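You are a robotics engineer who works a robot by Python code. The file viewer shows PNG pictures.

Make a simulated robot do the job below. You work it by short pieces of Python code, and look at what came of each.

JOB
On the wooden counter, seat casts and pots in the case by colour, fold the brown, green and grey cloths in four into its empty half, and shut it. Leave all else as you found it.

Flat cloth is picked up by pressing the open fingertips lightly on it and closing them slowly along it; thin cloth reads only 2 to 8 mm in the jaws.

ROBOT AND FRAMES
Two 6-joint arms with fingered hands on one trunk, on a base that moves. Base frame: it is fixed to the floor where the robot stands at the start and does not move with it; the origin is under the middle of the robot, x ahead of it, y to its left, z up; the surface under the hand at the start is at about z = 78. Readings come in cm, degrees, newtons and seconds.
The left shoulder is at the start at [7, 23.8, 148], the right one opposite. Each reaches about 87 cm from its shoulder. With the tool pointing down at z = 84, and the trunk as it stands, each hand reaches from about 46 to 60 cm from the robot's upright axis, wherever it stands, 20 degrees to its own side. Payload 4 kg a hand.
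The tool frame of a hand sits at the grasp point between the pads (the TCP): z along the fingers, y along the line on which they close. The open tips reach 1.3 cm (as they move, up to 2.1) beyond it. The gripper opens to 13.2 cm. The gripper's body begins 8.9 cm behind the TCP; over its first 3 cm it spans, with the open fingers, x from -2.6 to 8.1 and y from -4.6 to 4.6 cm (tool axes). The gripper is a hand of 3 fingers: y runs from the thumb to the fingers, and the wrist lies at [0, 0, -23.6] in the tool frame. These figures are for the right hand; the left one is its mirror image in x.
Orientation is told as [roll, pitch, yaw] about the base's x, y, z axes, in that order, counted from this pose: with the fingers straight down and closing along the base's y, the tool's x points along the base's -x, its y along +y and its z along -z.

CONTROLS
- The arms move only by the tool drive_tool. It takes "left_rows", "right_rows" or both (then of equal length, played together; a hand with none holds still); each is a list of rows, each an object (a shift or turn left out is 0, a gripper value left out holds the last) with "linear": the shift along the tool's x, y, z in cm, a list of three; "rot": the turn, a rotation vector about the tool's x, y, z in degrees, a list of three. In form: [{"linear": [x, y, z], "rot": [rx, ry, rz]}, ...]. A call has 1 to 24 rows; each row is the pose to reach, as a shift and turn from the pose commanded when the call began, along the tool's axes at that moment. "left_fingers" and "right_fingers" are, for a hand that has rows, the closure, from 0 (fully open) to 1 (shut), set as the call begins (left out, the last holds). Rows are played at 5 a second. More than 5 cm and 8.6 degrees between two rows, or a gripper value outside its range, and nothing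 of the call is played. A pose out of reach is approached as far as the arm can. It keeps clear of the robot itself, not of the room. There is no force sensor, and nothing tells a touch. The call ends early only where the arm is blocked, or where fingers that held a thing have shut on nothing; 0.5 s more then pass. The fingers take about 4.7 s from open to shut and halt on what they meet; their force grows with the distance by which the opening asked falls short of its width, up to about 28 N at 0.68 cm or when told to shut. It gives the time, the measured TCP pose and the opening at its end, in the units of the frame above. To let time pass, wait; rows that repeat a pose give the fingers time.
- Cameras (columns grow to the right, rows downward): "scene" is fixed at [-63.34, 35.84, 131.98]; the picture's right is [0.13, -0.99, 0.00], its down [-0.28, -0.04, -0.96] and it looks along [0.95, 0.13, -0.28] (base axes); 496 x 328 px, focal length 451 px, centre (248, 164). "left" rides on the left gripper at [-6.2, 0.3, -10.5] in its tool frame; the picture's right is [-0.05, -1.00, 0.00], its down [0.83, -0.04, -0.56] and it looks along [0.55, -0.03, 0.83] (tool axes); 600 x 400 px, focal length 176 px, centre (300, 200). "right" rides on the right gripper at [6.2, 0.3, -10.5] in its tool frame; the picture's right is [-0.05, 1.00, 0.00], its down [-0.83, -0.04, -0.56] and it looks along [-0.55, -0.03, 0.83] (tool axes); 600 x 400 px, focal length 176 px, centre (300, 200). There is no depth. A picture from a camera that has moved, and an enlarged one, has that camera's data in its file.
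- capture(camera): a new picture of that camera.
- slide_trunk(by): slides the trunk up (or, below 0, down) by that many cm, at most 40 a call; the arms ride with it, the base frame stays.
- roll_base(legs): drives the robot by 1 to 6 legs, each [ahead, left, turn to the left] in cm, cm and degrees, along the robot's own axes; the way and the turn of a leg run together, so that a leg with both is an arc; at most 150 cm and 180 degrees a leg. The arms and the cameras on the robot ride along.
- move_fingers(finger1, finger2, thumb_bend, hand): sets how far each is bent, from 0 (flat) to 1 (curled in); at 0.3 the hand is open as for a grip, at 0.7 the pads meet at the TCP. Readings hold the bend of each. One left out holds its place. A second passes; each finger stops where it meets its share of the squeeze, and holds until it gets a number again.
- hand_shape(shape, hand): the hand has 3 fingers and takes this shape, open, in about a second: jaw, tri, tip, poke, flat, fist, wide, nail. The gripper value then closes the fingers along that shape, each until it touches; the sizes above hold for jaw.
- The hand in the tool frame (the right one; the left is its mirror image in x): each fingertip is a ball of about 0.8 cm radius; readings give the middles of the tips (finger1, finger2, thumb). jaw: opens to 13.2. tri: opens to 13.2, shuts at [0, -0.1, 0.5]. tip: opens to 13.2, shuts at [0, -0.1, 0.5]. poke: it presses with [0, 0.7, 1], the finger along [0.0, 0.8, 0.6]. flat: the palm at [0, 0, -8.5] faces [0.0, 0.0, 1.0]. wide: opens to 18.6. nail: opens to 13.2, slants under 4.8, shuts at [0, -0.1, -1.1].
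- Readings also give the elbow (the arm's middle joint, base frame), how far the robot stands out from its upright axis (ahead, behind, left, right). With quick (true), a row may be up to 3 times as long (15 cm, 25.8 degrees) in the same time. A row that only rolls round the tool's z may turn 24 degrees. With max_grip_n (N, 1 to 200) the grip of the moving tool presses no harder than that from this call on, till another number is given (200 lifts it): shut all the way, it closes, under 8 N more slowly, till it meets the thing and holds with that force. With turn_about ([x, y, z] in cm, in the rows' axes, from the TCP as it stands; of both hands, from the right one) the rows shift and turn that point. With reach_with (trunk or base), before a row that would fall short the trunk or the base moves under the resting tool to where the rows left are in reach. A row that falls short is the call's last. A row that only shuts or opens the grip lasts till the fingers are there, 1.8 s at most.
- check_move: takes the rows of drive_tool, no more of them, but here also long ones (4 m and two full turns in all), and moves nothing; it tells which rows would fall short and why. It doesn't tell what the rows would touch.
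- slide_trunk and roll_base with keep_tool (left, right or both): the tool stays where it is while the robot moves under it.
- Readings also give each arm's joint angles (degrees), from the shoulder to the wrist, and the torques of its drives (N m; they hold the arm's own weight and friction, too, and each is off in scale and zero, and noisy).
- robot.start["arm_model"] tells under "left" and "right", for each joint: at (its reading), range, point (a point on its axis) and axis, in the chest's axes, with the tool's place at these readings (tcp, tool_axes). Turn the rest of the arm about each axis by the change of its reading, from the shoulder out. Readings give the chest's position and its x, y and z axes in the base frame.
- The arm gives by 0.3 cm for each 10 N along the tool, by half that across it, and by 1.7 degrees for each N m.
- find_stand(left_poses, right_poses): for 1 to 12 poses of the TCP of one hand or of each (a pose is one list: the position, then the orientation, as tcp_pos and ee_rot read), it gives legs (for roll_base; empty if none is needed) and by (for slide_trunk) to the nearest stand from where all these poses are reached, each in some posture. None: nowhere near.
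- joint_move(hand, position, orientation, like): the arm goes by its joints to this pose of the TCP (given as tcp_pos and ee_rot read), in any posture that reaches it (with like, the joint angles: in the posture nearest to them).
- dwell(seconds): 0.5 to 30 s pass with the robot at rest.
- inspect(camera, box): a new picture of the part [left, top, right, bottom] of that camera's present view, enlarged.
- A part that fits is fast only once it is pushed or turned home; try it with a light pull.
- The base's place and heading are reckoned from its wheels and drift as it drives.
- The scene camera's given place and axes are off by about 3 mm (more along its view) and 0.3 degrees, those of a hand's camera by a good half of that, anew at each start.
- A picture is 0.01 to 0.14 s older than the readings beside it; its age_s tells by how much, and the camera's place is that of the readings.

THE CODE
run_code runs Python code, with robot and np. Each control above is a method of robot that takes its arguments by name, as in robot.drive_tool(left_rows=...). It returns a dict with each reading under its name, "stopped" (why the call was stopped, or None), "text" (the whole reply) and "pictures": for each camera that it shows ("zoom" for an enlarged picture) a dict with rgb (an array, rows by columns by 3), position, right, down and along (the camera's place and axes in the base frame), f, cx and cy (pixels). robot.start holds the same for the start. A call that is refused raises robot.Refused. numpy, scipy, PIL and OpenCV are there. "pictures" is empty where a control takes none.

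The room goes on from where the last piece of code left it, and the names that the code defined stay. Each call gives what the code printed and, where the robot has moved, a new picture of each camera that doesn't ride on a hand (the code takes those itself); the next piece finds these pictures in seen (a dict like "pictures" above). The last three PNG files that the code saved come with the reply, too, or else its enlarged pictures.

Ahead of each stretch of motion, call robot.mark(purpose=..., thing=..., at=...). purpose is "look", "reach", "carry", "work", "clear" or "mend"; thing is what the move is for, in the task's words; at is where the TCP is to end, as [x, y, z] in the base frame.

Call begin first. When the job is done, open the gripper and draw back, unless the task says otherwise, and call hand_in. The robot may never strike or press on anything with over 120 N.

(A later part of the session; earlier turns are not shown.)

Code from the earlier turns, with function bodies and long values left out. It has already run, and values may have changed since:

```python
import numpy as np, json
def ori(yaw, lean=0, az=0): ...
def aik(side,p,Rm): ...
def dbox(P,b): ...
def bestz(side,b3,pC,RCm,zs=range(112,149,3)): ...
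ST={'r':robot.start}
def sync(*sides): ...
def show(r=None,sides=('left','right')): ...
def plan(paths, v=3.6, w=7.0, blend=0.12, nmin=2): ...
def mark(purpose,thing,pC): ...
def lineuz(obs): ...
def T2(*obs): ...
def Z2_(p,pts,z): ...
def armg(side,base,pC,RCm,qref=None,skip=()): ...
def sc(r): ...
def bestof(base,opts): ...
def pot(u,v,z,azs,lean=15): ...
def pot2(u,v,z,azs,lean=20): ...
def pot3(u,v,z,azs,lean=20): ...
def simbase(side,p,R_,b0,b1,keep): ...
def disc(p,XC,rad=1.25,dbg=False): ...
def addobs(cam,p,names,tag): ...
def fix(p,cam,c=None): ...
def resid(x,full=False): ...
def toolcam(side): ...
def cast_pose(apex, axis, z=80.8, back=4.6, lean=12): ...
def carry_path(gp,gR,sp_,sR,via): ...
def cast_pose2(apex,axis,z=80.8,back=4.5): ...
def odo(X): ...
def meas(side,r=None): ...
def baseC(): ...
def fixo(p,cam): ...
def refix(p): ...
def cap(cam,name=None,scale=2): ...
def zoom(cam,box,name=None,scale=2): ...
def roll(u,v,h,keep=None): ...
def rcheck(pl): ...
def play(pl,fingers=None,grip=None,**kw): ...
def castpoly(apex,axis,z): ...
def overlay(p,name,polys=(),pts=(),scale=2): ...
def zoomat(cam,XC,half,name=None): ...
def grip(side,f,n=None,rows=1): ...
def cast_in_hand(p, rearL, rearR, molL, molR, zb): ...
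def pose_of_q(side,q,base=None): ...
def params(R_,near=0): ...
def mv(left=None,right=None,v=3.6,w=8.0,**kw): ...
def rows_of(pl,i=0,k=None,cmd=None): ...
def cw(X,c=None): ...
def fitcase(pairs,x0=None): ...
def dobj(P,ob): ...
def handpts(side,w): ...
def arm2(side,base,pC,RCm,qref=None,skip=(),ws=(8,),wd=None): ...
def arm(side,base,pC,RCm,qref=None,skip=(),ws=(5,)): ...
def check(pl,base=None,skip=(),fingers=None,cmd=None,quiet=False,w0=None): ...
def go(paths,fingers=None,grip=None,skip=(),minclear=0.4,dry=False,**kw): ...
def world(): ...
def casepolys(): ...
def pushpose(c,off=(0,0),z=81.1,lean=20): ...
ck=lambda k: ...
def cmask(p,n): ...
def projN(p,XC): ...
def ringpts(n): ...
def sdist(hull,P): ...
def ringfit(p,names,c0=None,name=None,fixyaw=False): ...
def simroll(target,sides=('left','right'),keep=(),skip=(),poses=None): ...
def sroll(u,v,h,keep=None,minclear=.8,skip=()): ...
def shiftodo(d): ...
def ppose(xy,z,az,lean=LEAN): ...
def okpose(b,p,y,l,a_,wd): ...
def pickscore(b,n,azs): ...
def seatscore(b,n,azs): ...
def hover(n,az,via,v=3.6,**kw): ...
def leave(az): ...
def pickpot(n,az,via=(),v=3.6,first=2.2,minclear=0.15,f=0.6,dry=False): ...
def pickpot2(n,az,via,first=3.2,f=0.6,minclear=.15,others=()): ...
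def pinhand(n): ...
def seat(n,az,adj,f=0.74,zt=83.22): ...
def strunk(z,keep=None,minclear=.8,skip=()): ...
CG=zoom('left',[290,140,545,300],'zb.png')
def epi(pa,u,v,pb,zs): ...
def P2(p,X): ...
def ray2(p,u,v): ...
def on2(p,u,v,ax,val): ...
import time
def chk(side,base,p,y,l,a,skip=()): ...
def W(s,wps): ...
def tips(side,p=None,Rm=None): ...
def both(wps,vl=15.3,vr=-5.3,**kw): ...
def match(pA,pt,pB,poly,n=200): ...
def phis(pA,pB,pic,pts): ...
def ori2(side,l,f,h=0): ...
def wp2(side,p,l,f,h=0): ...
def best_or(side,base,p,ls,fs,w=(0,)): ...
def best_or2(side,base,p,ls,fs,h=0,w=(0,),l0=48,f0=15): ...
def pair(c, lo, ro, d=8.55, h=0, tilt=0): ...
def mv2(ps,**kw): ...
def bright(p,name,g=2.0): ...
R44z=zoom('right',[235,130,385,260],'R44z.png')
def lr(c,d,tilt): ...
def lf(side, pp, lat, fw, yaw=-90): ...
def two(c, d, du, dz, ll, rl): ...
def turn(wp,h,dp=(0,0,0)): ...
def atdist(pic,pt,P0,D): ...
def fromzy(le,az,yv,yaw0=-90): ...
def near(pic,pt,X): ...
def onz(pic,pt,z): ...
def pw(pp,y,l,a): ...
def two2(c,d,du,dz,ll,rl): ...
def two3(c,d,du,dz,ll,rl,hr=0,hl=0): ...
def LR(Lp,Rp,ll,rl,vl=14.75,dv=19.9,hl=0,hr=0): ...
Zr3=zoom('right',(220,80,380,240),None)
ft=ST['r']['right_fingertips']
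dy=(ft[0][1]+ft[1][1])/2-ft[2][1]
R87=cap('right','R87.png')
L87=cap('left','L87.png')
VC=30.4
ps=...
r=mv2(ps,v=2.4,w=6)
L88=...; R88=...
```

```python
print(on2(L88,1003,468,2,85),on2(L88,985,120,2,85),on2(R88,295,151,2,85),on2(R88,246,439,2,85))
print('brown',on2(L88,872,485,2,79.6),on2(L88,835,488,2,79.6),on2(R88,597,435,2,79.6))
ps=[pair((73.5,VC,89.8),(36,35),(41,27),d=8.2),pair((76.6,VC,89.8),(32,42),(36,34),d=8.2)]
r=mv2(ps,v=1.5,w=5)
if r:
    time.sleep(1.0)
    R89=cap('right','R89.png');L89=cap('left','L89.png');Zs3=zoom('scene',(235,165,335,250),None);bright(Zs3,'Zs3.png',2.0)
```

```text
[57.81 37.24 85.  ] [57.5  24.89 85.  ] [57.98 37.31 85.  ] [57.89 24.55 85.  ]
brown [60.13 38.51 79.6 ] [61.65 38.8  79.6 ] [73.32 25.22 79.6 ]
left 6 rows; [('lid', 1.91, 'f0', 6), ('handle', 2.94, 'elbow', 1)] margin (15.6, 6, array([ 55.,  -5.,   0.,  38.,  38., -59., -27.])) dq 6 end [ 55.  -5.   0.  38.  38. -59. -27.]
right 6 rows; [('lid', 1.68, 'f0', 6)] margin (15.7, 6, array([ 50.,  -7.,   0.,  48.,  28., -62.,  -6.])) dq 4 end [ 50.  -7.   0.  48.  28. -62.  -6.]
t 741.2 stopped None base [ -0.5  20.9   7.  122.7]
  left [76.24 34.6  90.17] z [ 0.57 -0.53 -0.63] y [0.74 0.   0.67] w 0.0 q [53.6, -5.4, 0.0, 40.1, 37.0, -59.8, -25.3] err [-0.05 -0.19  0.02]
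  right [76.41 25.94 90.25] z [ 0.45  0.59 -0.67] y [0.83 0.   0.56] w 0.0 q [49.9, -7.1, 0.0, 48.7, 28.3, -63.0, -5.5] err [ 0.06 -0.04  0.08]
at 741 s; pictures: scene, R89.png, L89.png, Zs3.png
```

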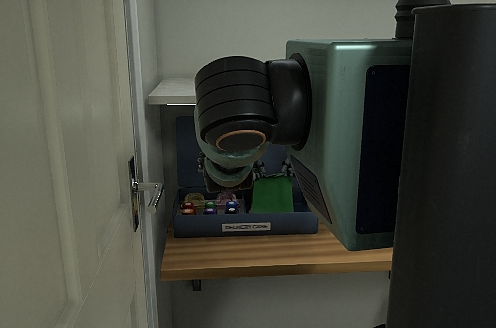

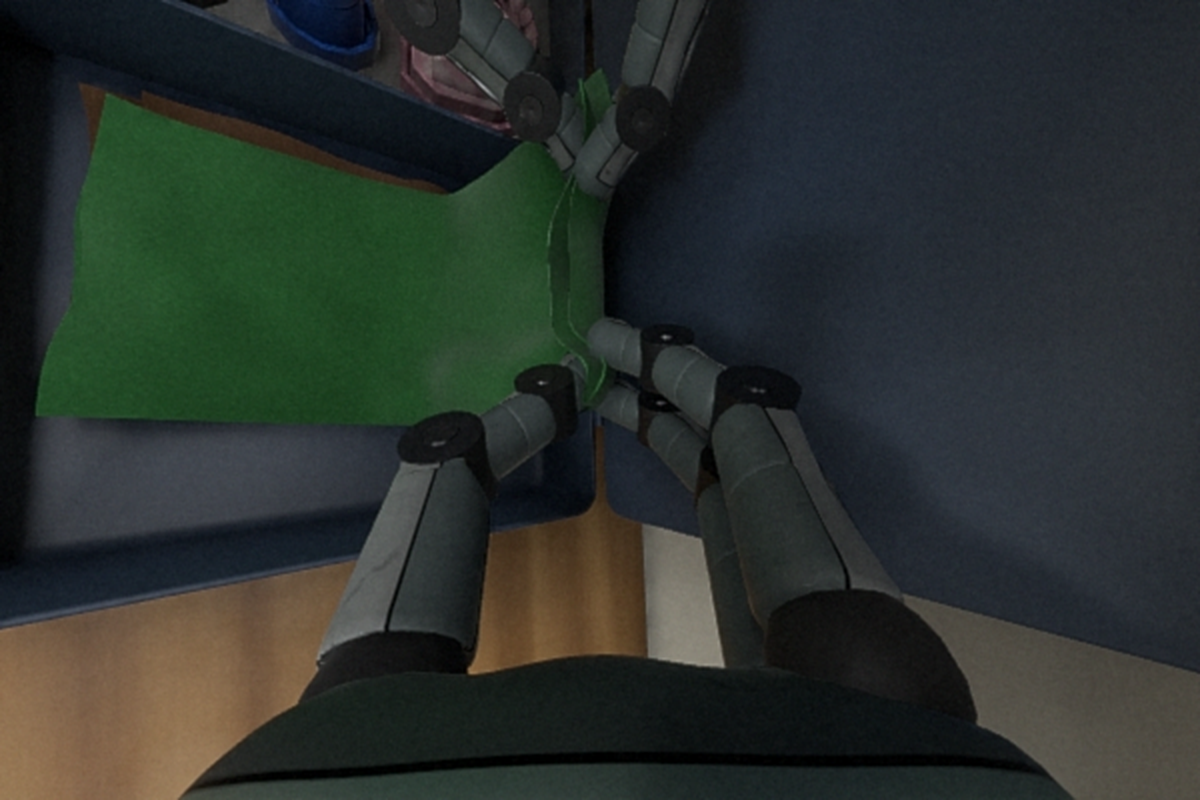

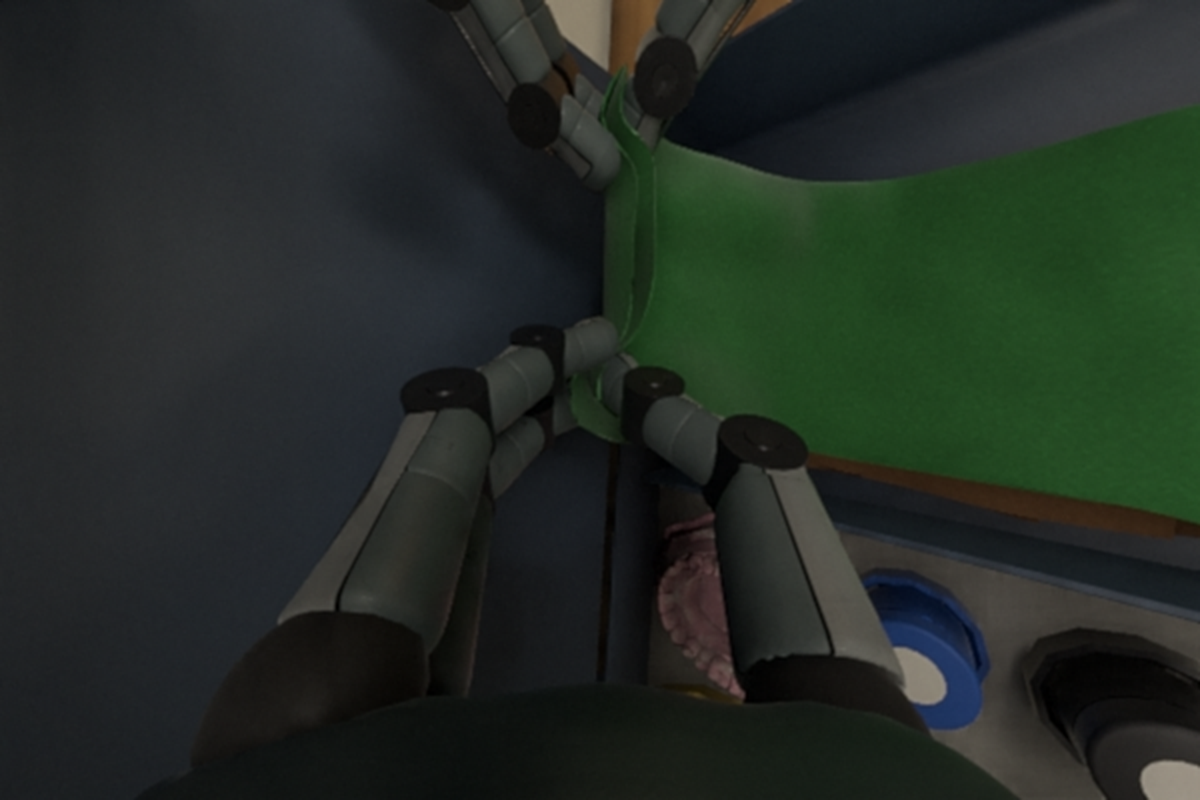

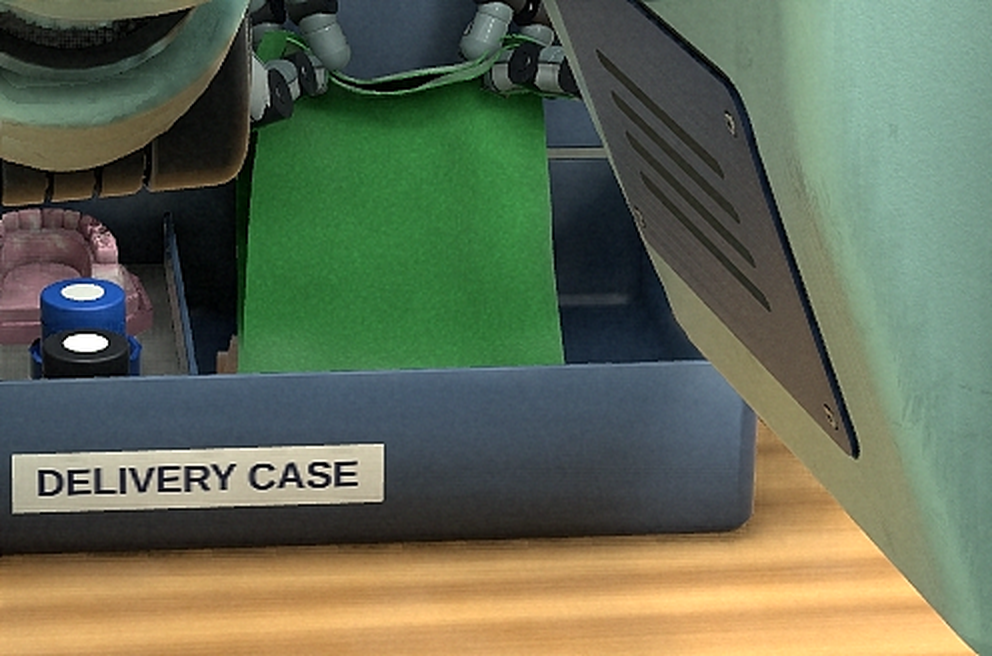

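```python
for z in (79.5,80,80.5): print(z,on2(R89,106,95,2,z),on2(R89,75,250,2,z),on2(R89,36,415,2,z))
le=[(808,455),(900,467),(1000,484),(1100,502),(1199,511)]
for pt in [(200,129),(300,160),(380,180),(445,193)]: print('left edge',match(R89,pt,L89,le))
re_=[(700,152),(800,181),(900,178),(1000,158),(1100,132),(1199,106)]
for pt in [(150,419),(250,422),(330,424),(400,426)]: print('right edge',match(R89,pt,L89,re_))
print('brown step',T2((R89,141,92),(L89,1172,535)))
```

```text
79.5 [61.34 37.91 79.5 ] [60.7  31.67 79.5 ] [59.97 25.61 79.5 ]
80 [61.54 37.6  80.  ] [60.93 31.51 80.  ] [60.21 25.6  80.  ]
80.5 [61.75 37.29 80.5 ] [61.15 31.34 80.5 ] [60.45 25.58 80.5 ]
left edge (array([63.63, 38.01, 78.8 ]), 0.0, (np.float64(1073.0), np.float64(497.0)))
left edge (array([67.  , 37.84, 78.81]), 0.0, (np.float64(942.0), np.float64(474.0)))
left edge (array([70.3 , 37.76, 79.11]), 0.01, (np.float64(845.0), np.float64(460.0)))
left edge (array([72.61, 37.75, 79.45]), 0.83, (np.float64(808.0), np.float64(455.0)))
right edge (array([62.44, 25.38, 79.08]), 0.0, (np.float64(1172.0), np.float64(113.0)))
right edge (array([65.21, 25.15, 78.57]), 0.0, (np.float64(1032.0), np.float64(150.0)))
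right edge (array([68.08, 24.93, 78.5 ]), 0.0, (np.float64(929.0), np.float64(172.0)))
right edge (array([71.08, 24.69, 79.52]), 0.02, (np.float64(842.0), np.float64(180.0)))
brown step (array([61.9 , 38.72, 79.1 ]), [0.15, 0.15])
at 741 s; pictures: none, as the robot has not moved
```

```python
V2=31.3
ps=[pair((74.5,30.8,89.3),(32,36),(35,28),d=8.2),pair((71,V2,88.3),(31,28),(36,20),d=8.2),pair((68,V2,86),(30,20),(37,14),d=8.2),pair((66,V2,83.8),(29,15),(37,11),d=8.2,h=-2),pair((64.7,V2,82.0),(28,13),(37,9),d=8.2,h=-3)]
mv2(ps,v=1.6,w=5,dry=True)
for s,wp in zip(('left','right'),ps[-1]):
    for w in (0,1.6):
        o=arm2(s,np.array(baseC()),wp[0],ori(*wp[1:]),ws=(w,));print(s,w,o[0],o[1],sorted([(v,k) for k,v in o[2].items()])[:4])
```

```text
left 11 rows; [('cfront', 0.94, 'th2', 11), ('divider', 1.61, 'f1', 11), ('lid', 2.31, 'f0', 1), ('cfloor', 2.49, 'f0', 11)] margin (16.7, 1, array([ 54.,  -5.,   0.,  39.,  37., -61., -25.])) dq 6 end [ 47.  -5.   0.  47.  26. -85. -10.]
right 11 rows; [('cfront', 0.72, 'th2', 11), ('cright', 1.63, 'f2', 11), ('lid', 2.09, 'f0', 1), ('cfloor', 2.26, 'f0', 11)] margin (9.8, 11, array([ 37., -10.,   0.,  61.,  26., -81.,  12.])) dq 4 end [ 37. -10.   0.  61.  26. -81.  12.]
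left 0 [ 47.  -5.   0.  47.  26. -85. -10.] 17.6 [((0.94, 'th2'), 'cfront'), ((1.61, 'f1'), 'divider'), ((2.49, 'f0'), 'cfloor'), ((2.54, 'f0'), 'insert')]
left 1.6 [ 47.  -5.   0.  47.  26. -85. -10.] 17.6 [((0.68, 'th2'), 'cfront'), ((1.71, 'f1'), 'divider'), ((2.47, 'th0'), 'cfloor'), ((2.63, 'f0'), 'insert')]
right 0 [ 37. -10.   0.  61.  26. -81.  12.] 9.8 [((0.72, 'th2'), 'cfront'), ((1.63, 'f2'), 'cright'), ((2.26, 'f0'), 'cfloor'), ((2.66, 'f0'), 'counter')]
right 1.6 [ 37. -10.   0.  61.  26. -81.  12.] 9.8 [((0.47, 'th2'), 'cfront'), ((1.66, 'f2'), 'cright'), ((2.38, 'f0'), 'cfloor'), ((2.78, 'f0'), 'counter')]
at 741 s; pictures: scene
```

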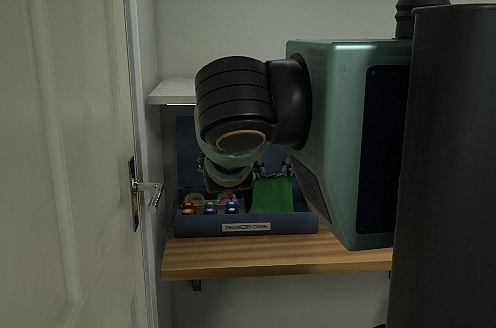

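```python
ps=[pair((77.0,30.6,92.1),(33,42),(35,35),d=8.2,h=-4)]
mark('work','green cloth',ps[-1][1][0])
r=mv2(ps,v=1.0,w=5)
if r:
    time.sleep(.6)
    R90=cap('right','R90.png');L90=cap('left','L90.png')
```

```text
left 4 rows; [('lid', 1.55, 'f0', 4), ('led', 1.92, 'fore', 4), ('shelf', 2.0, 'fore', 4)] margin (3.4, 4, array([ 63.,  -4.,   0.,  25.,  44., -60., -34.])) dq 6 end [ 63.  -4.   0.  25.  44. -60. -34.]
right 4 rows; [('lid', 1.72, 'f0', 1)] margin (13.6, 4, array([ 48.,  -9.,   0.,  55.,  21., -64.,   2.])) dq 4 end [ 48.  -9.   0.  55.  21. -64.   2.]
t 743.0 stopped None base [ -0.5  20.9   7.  122.7]
  left [77.04 34.85 92.48] z [ 0.52 -0.58 -0.63] y [ 0.74 -0.05  0.67] w 0.0 q [62.1, -4.0, 0.0, 28.1, 42.3, -61.1, -32.4] err [ 0.04 -0.16  0.04]
  right [76.41 26.18 92.53] z [ 0.51  0.54 -0.67] y [ 0.82 -0.05  0.57] w 0.0 q [47.8, -9.3, 0.0, 56.4, 21.1, -64.8, 1.9] err [-0.02 -0.04  0.06]
at 743 s; pictures: scene, R90.png, L90.png
```

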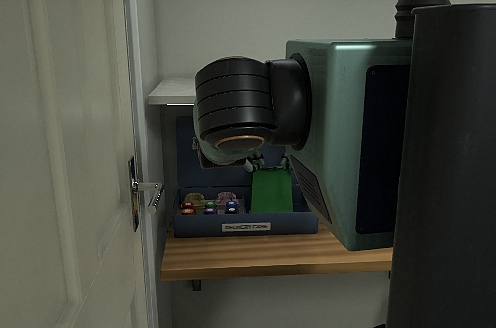

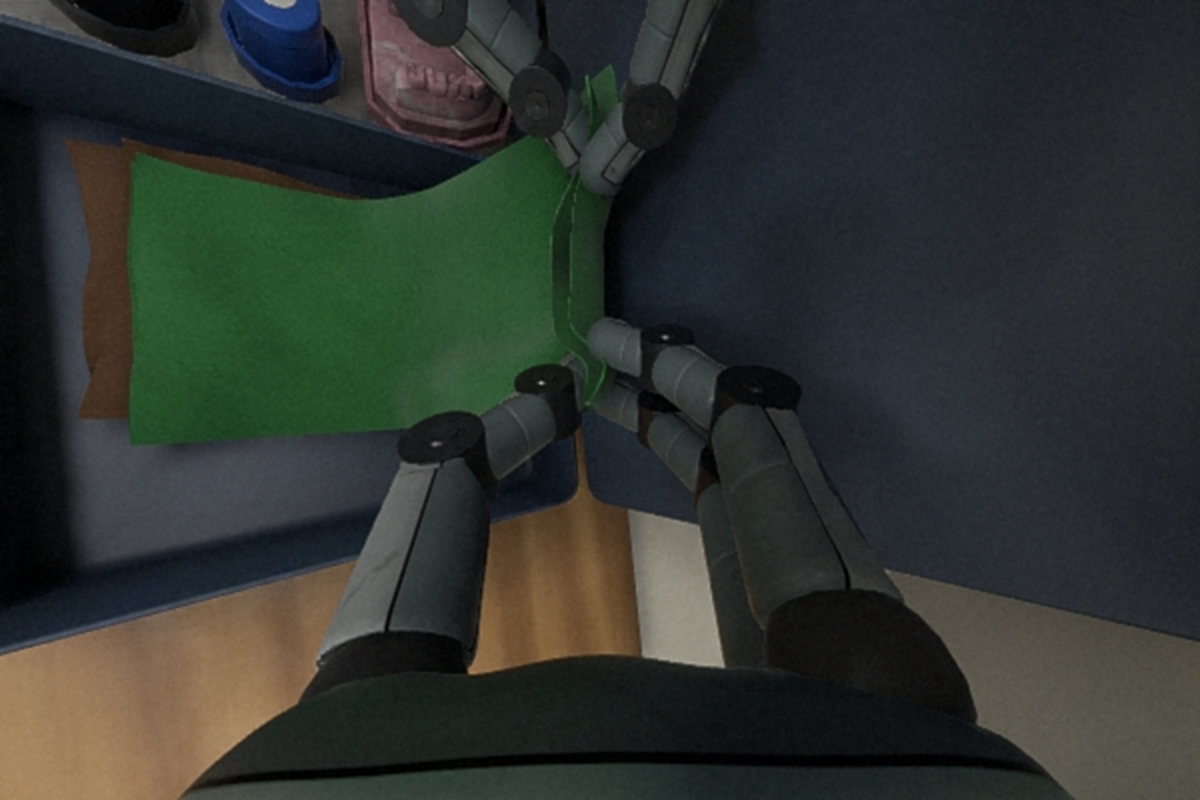

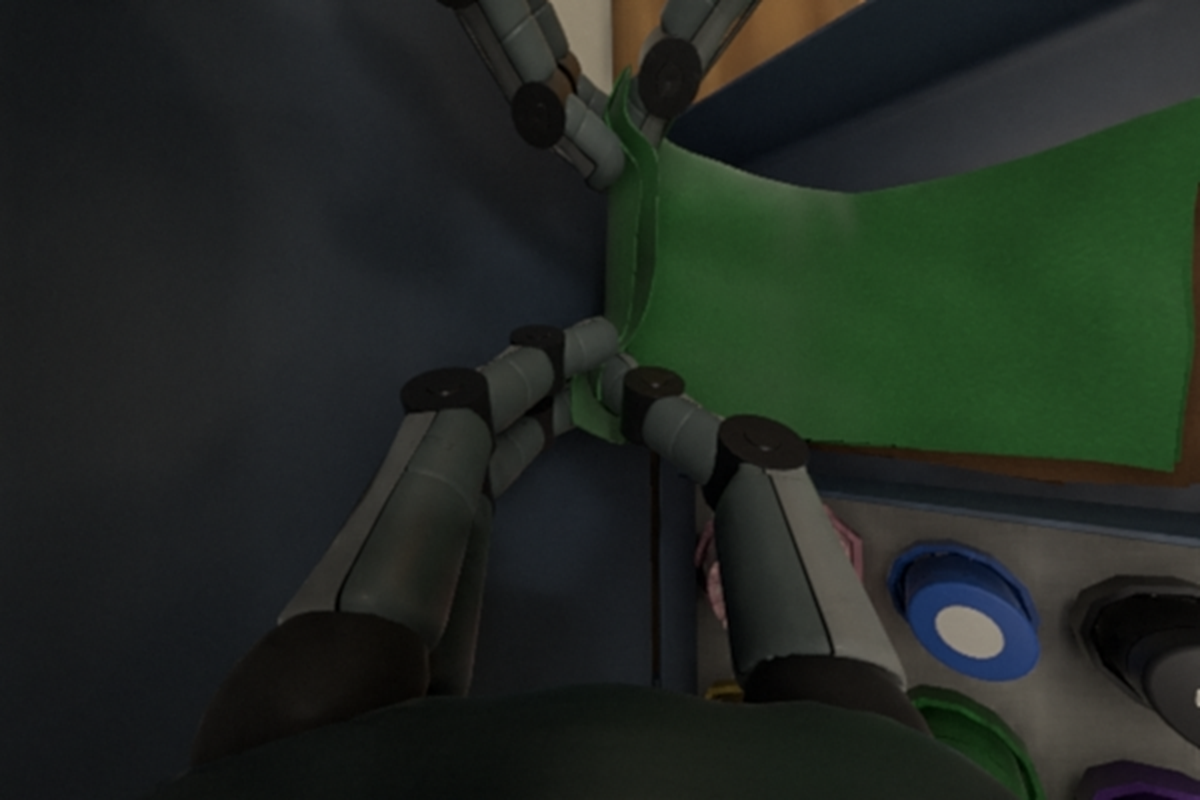

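```python
X,e=T2((R90,134,153),(L90,1173,471));print(X,e)
TL=on2(R90,134,153,2,79.5);TM=on2(R90,132,300,2,79.5);TR=on2(R90,131,443,2,79.5);print(TL,TM,TR)
tail=(TL[0]+TM[0]+TR[0])/3;print(tail)
V2=31.3;hh=-3
ps=[pair((75.5,30.8,90.0),(32,38),(35,30),d=8.2,h=hh),pair((72.5,V2,88.0),(31,30),(36,24),d=8.2,h=hh),pair((70,V2,85.8),(30,24),(37,19),d=8.2,h=hh),pair((tail+5.6,V2,83.6),(29,20),(37,16),d=8.2,h=hh)]
r=mv2(ps,v=1.5,w=5)
if r:
    time.sleep(.6)
    R91=cap('right','R91.png');L91=cap('left','L91.png')
```

```text
[62.19 38.33 79.04] [0.16, 0.16]
[62.51 38.05 79.5 ] [61.98 31.71 79.5 ] [61.5  25.69 79.5 ]
61.99379331713624
left 10 rows; [('lid', 1.75, 'f0', 1), ('divider', 2.33, 'f0', 10), ('led', 2.35, 'fore', 1), ('shelf', 2.43, 'fore', 1)] margin (5.1, 1, array([ 62.,  -4.,   0.,  27.,  43., -61., -33.])) dq 4 end [ 49.  -5.   0.  45.  28. -80. -14.]
right 10 rows; [('lid', 2.23, 'f0', 1), ('cright', 2.86, 'f1', 10)] margin (10.7, 10, array([ 39., -10.,   0.,  60.,  25., -76.,   8.])) dq 3 end [ 39. -10.   0.  60.  25. -76.   8.]
t 746.1 stopped None base [ -0.5  20.9   7.  122.7]
  left [67.65 35.51 84.15] z [ 0.27 -0.5  -0.82] y [ 0.94 -0.05  0.34] w 0.0 q [49.0, -5.2, 0.0, 46.0, 28.0, -80.4, -13.2] err [-0.01 -0.15  0.1 ]
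  right [67.29 26.84 84.03] z [ 0.25  0.59 -0.77] y [ 0.96 -0.05  0.28] w 0.0 q [38.5, -9.6, 0.0, 61.2, 25.1, -76.7, 8.4] err [ 0.05 -0.04  0.01]
at 746 s; pictures: scene, R91.png, L91.png
```

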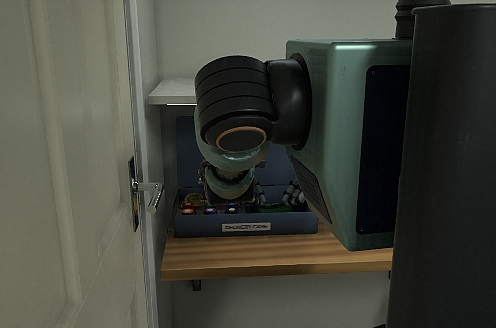

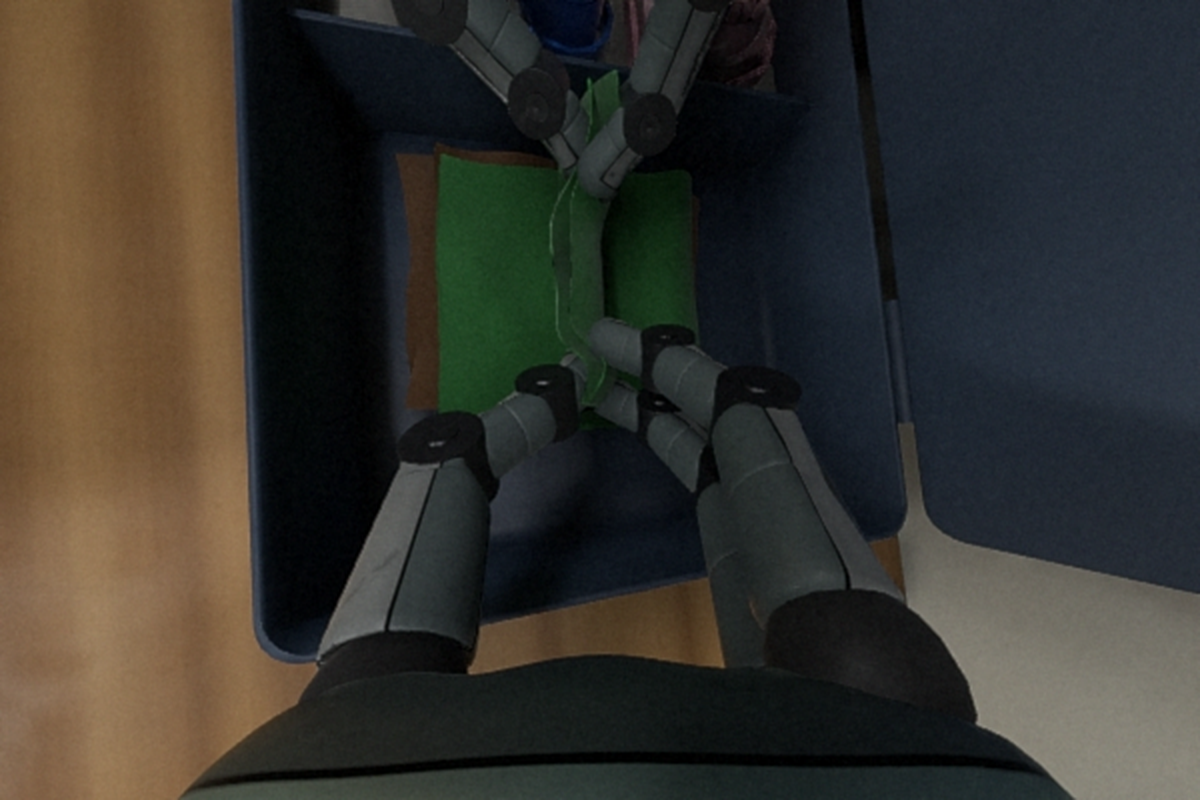

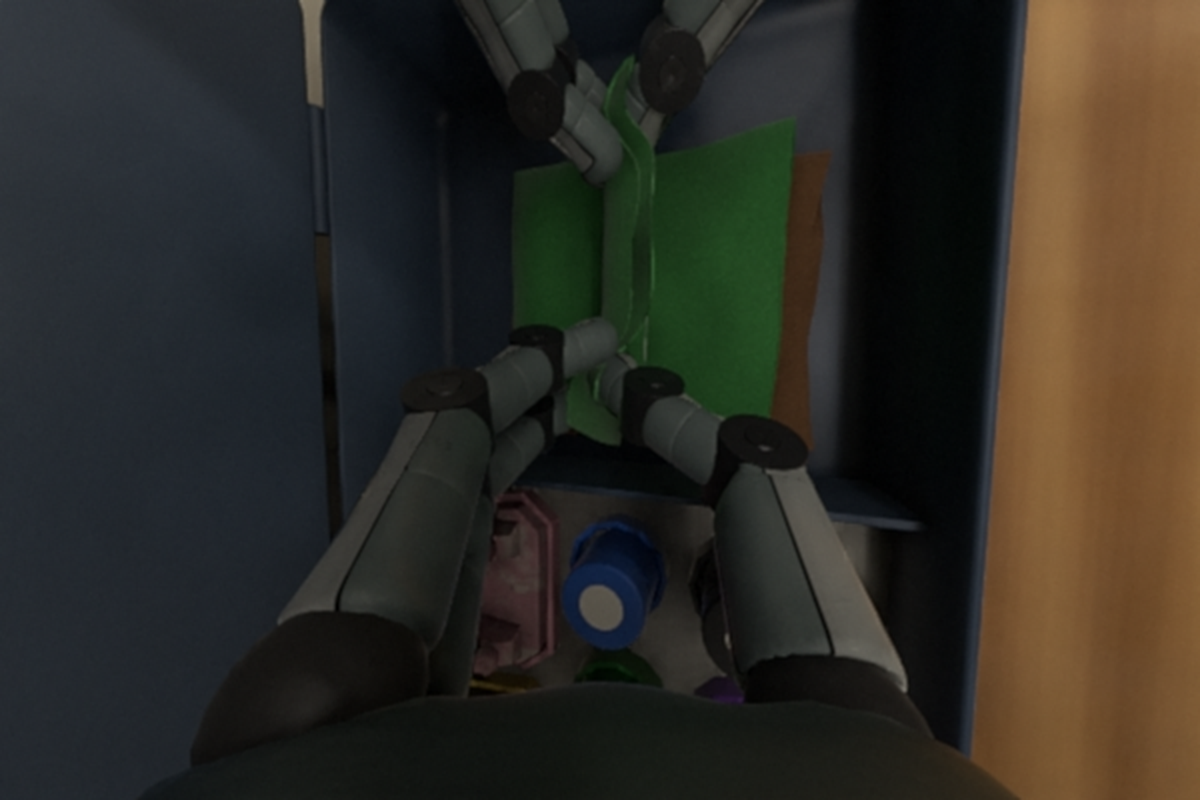

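```python
for z in (79.8,80.4): print(z,on2(L91,514,172,2,z),on2(L91,513,320,2,z),on2(R91,690,174,2,z),on2(R91,695,320,2,z))
print(on2(L91,795,118,2,79.5),on2(L91,780,300,2,79.5),on2(R91,440,154,2,79.5))
print('TR tab',T2((L91,632,57),(R91,585,402)),'TL tab',T2((R91,617,71),(L91,618,445)))
for s in ('left','right'):
    p,Rm=meas(s);print(p+0.55*Rm[:,2])
```

```text
79.8 [73.46 25.46 79.8 ] [73.71 32.58 79.8 ] [74.51 37.89 79.8 ] [73.87 30.13 79.8 ]
80.4 [73.09 25.84 80.4 ] [73.34 32.69 80.4 ] [74.12 37.43 80.4 ] [73.51 29.97 80.4 ]
[61.19 25.54 79.5 ] [61.56 32.45 79.5 ] [62.31 38.02 79.5 ]
TR tab (array([66.53, 26.21, 84.88]), [0.14, 0.14]) TL tab (array([67.91, 37.55, 84.73]), [0.98, 0.98])
[67.8  35.24 83.7 ]
[67.43 27.16 83.61]
at 746 s; pictures: none, as the robot has not moved
```

```python
ps=[pair((65.6,31.5,81.6),(28,18),(37,15),d=8.2,h=-4)]
r=mv2(ps,v=0.9,w=5)
if r:
    mark('clear','green cloth',(66,24,90))
    grip(['left','right'],1-1.5/13.2)
    time.sleep(.4)
    R92=cap('right','R92.png');L92=cap('left','L92.png')
```

```text
left 5 rows; [('cfront', 1.2, 'th2', 5), ('divider', 1.27, 'th1', 5), ('cfloor', 2.17, 'f0', 5), ('insert', 2.26, 'f0', 5)] margin (18.1, 1, array([ 49.,  -5.,   0.,  45.,  28., -80., -14.])) dq 2 end [ 46.  -5.   0.  48.  27. -81. -13.]
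right 5 rows; [('cfront', 0.7, 'th2', 5), ('cright', 1.74, 'f2', 5), ('cfloor', 1.96, 'f0', 5), ('counter', 2.36, 'f0', 5)] margin (6.0, 5, array([ 34., -11.,   0.,  64.,  24., -76.,   9.])) dq 2 end [ 34. -11.   0.  64.  24. -76.   9.]
t 747.6 stopped None base [ -0.5  20.9   7.  122.7]
  left [65.68 35.73 82.13] z [ 0.23 -0.49 -0.84] y [ 0.95 -0.07  0.31] w 0.0 q [45.5, -5.2, 0.0, 49.2, 26.9, -82.3, -13.1] err [-0.07 -0.13  0.07]
  right [65.2  27.07 82.01] z [ 0.25  0.59 -0.77] y [ 0.96 -0.07  0.26] w 0.0 q [34.0, -10.6, 0.0, 65.0, 23.8, -76.5, 9.2] err [ 0.02 -0.01 -0.01]
t 749.2 left w 1.4 tips [[-1.18, 1.1, 0.31], [1.15, 1.05, 0.28], [0.06, -1.01, 0.08]] pos [65.69 35.77 82.13]
t 749.2 right w 1.57 tips [[1.2, 1.59, 0.51], [-1.19, 1.59, 0.5], [0.04, -1.72, 0.43]] pos [65.22 27.03 82.05]
at 750 s; pictures: scene, R92.png, L92.png
```

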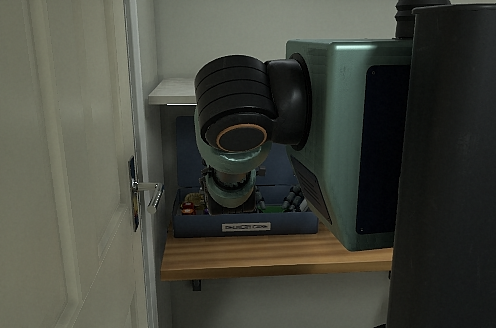

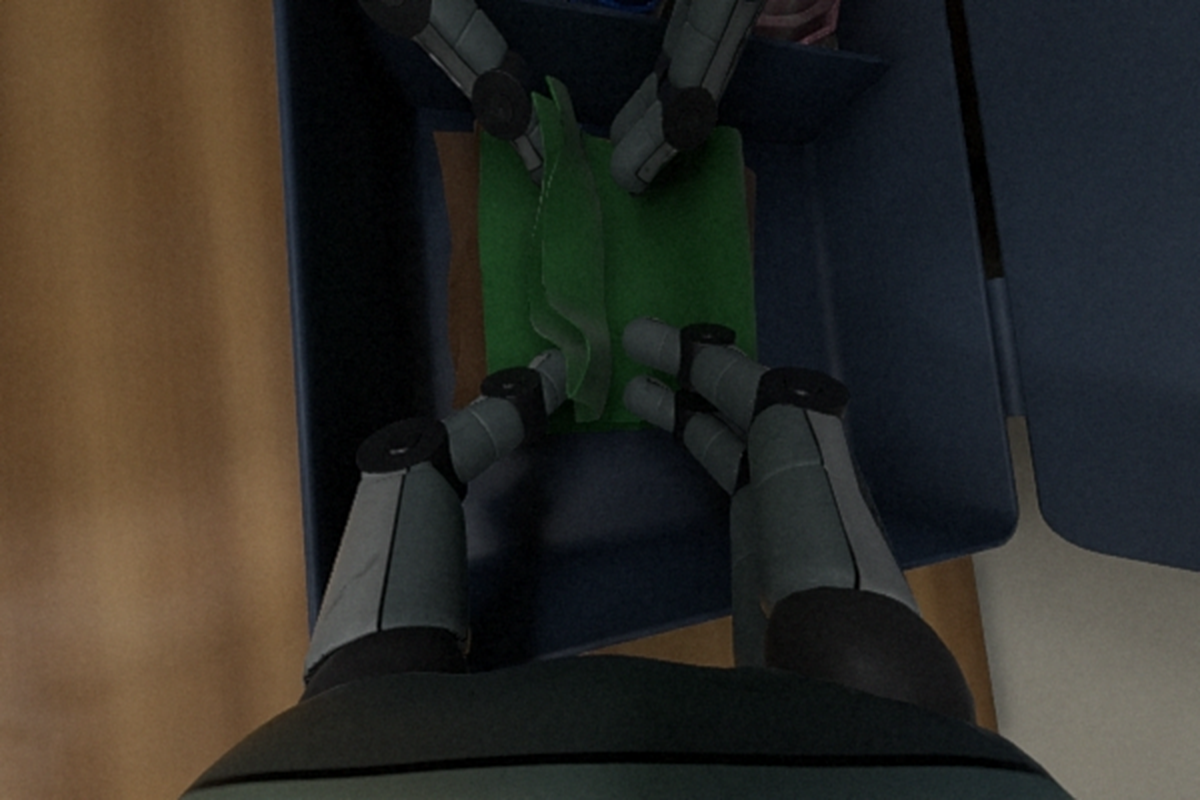

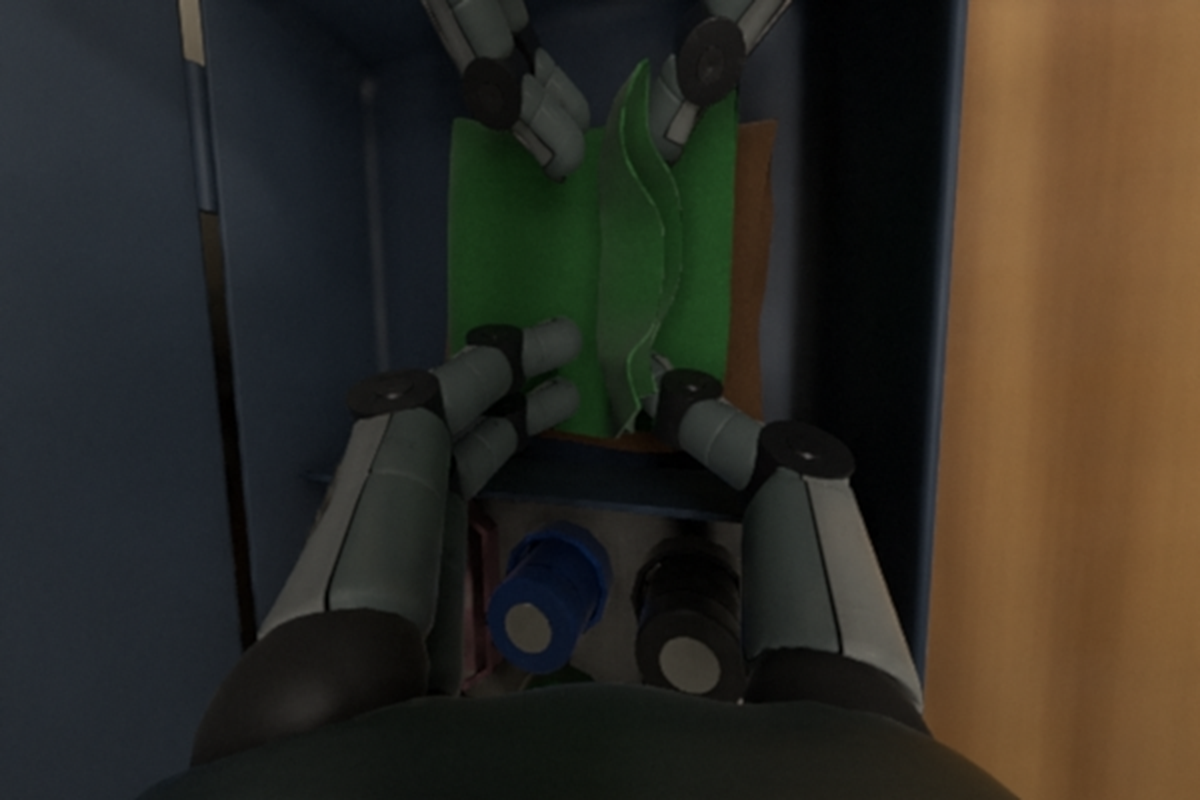

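```python
wl,wr=ps[-1]
def off(w,d): return (w[0]+np.array(d),*w[1:])
r=mv(left=[off(wl,(-0.6,0.3,1.3)),off(wl,(-2.0,0.5,3.2)),off(wl,(-4,0.3,6.5))],right=[off(wr,(-0.5,-0.5,1.3)),off(wr,(-1.9,-1.5,3.2)),off(wr,(-4,-3,6.5))],v=1.0,w=5,minclear=0.3)
if r:
    time.sleep(.6)
    R93=cap('right','R93.png');L93=cap('left','L93.png');bright(R93,'R93.png',1.8);bright(L93,'L93.png',1.8)
```

```text
left 10 rows; [('cfront', 0.87, 'th2', 1), ('divider', 1.32, 'th1', 1), ('cfloor', 2.2, 'th0', 1), ('insert', 2.4, 'th1', 1)] margin (17.8, 10, array([ 39.,  -5.,   0.,  73.,  26., -97.,  -6.])) dq 4 end [ 39.  -5.   0.  73.  26. -97.  -6.]
right 10 rows; [('cfront', 0.36, 'th2', 1), ('cright', 1.87, 'f2', 1), ('cfloor', 2.26, 'th0', 1), ('counter', 2.66, 'th0', 1)] margin (3.2, 9, array([ 28., -10.,   0.,  86.,  23., -91.,  14.])) dq 4 end [ 28. -10.   0.  87.  23. -91.  14.]
t 752.0 stopped None base [ -0.6  20.9   7.  122.7]
  left [61.65 35.99 88.69] z [ 0.24 -0.49 -0.84] y [ 0.95 -0.07  0.31] w 1.5 q [38.5, -5.6, 0.0, 73.6, 26.1, -98.0, -5.7] err [-0.1  -0.16  0.13]
  right [61.14 24.   88.57] z [ 0.25  0.59 -0.77] y [ 0.96 -0.07  0.26] w 1.57 q [27.8, -9.9, 0.0, 87.5, 23.6, -92.0, 14.7] err [-0.04 -0.09  0.05]
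at 752 s; pictures: scene, R93.png, L93.png
```

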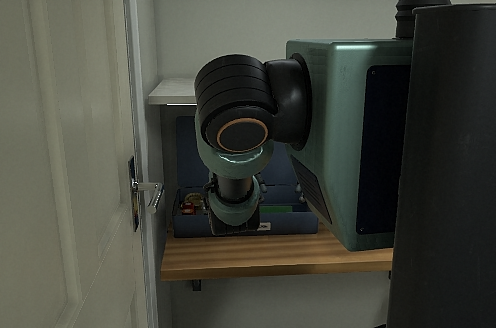

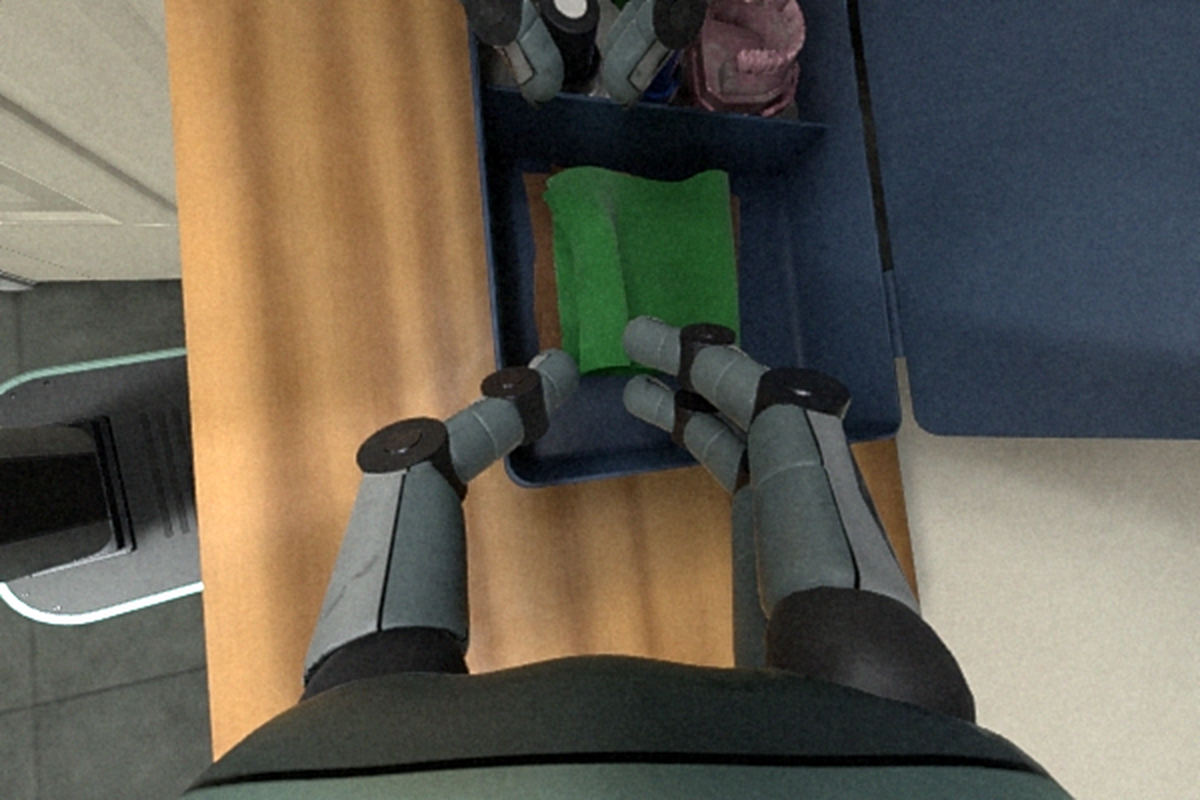

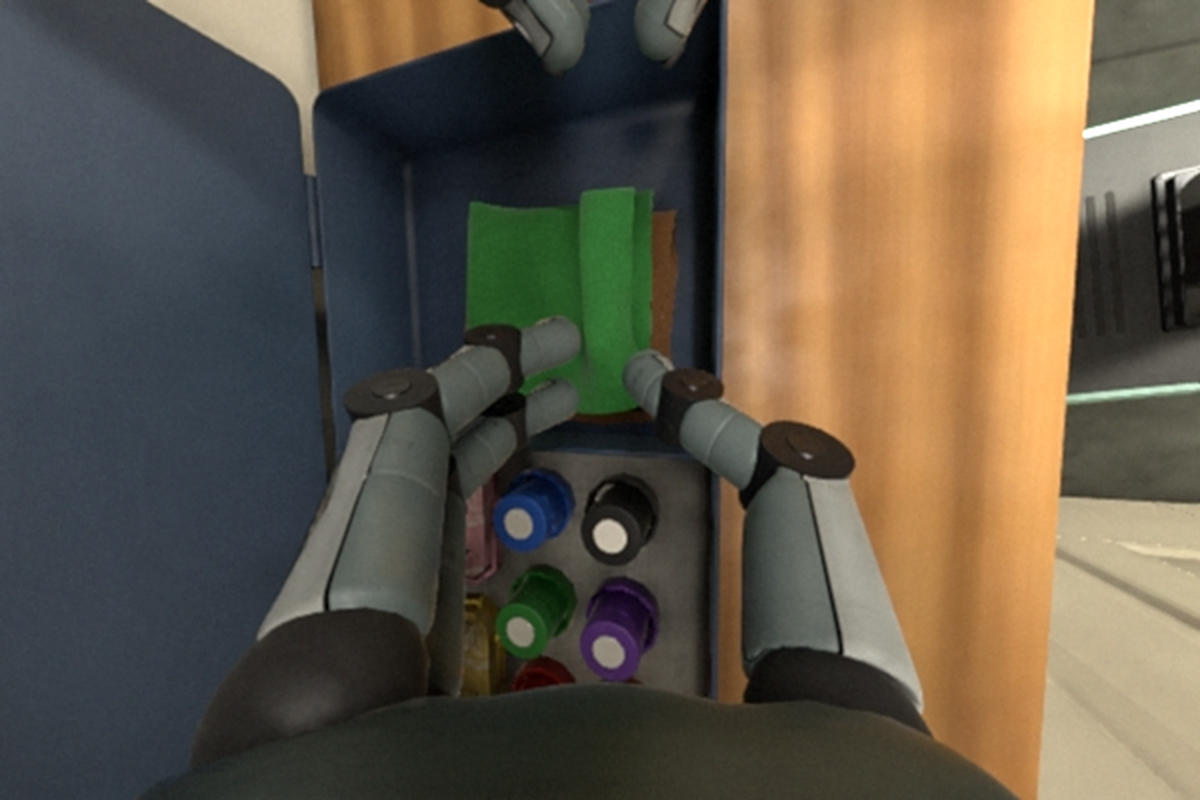

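```python
Zr3=zoom('right',(250,70,390,200),None);bright(Zr3,'Zr3.png',2.4)
Zl3=zoom('left',(220,85,350,220),None);bright(Zl3,'Zl3.png',2.4)
print(T2((R93,580,372),(L93,634,188)),T2((R93,724,171),(L93,470,400)))
```

```text
(array([62.19, 25.58, 79.8 ]), [0.13, 0.13]) (array([72.49, 37.35, 81.37]), [0.14, 0.14])
at 752 s; pictures: Zr3.png, Zl3.png
```

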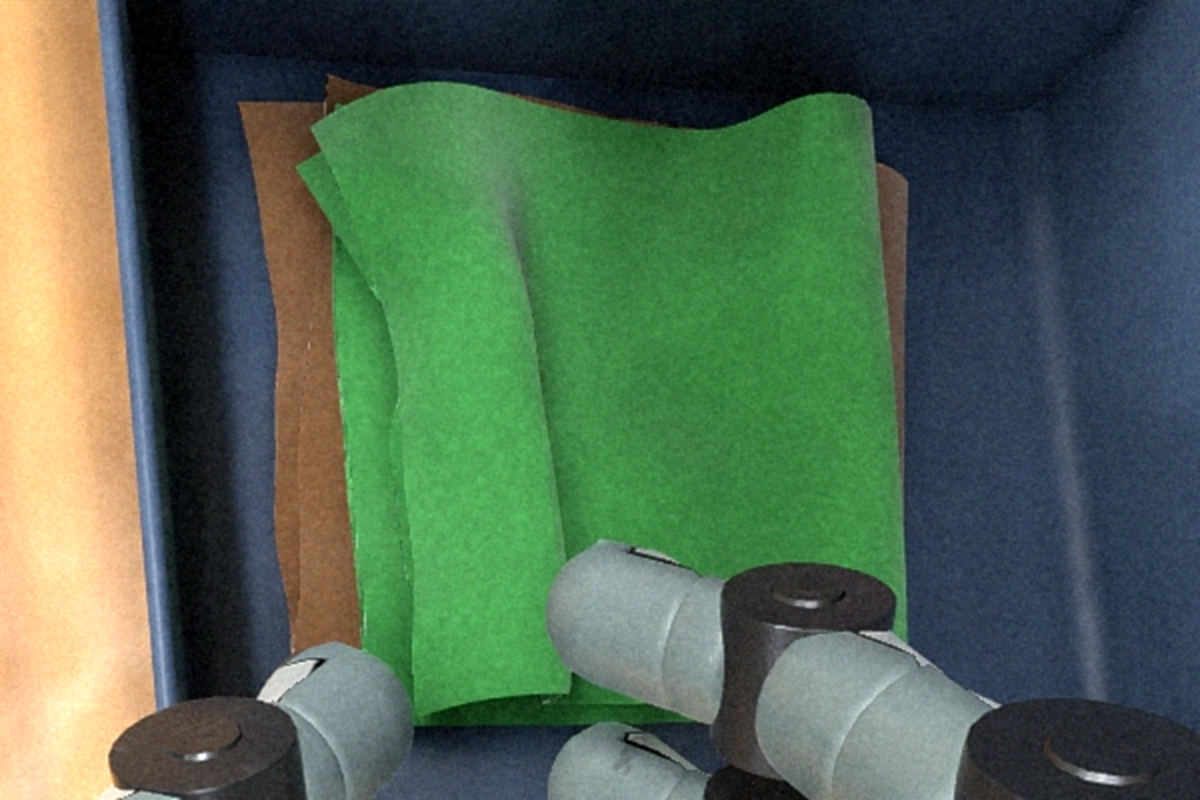

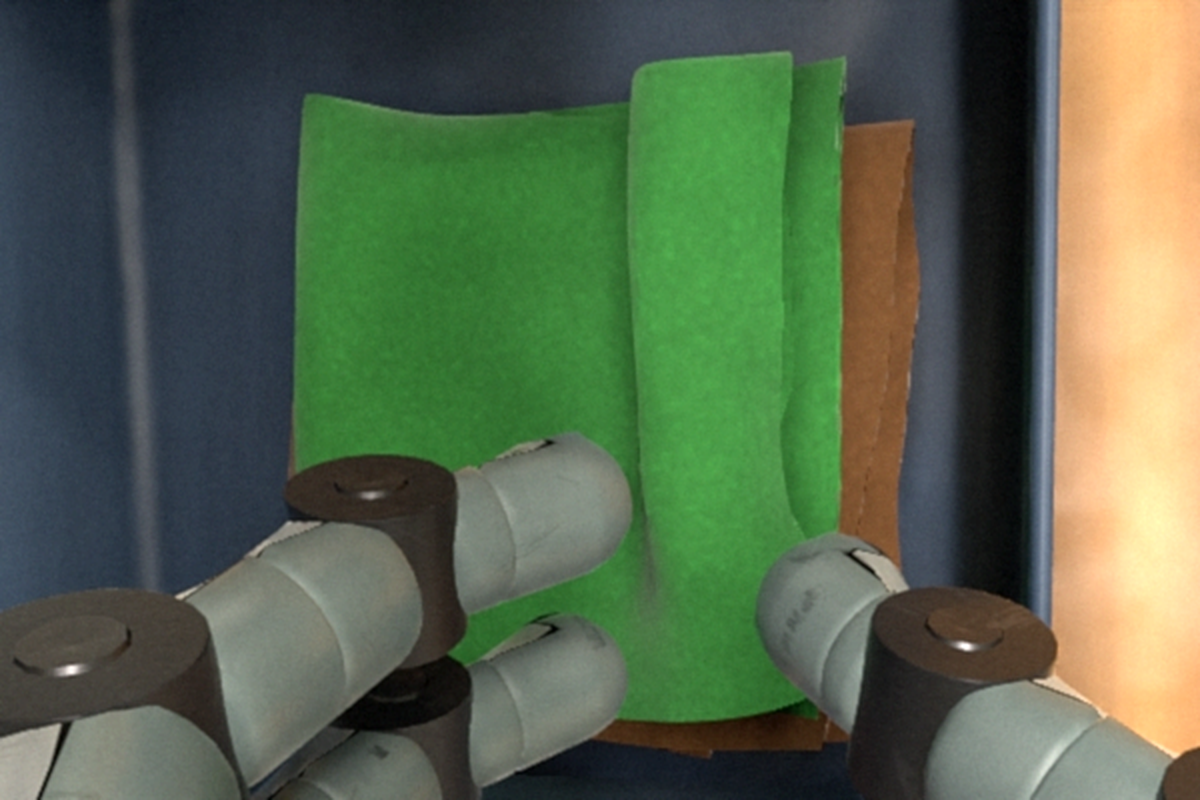

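```python
for n in ('CG','Zsb','R44','R44z'):
    p=globals().get(n)
    if p is not None: print(n,type(p),p['rgb'].shape if isinstance(p,dict) else np.shape(p))
bright(Zsb,'a1.png',1.3);bright(R44z,'a2.png',1.5);bright(CG,'a3.png',1.3)
```

```text
CG <class 'dict'> (400, 600, 3)
Zsb <class 'dict'> (328, 496, 3)
R44 <class 'dict'> (400, 600, 3)
R44z <class 'dict'> (400, 600, 3)
at 752 s; pictures: a1.png, a2.png, a3.png
```

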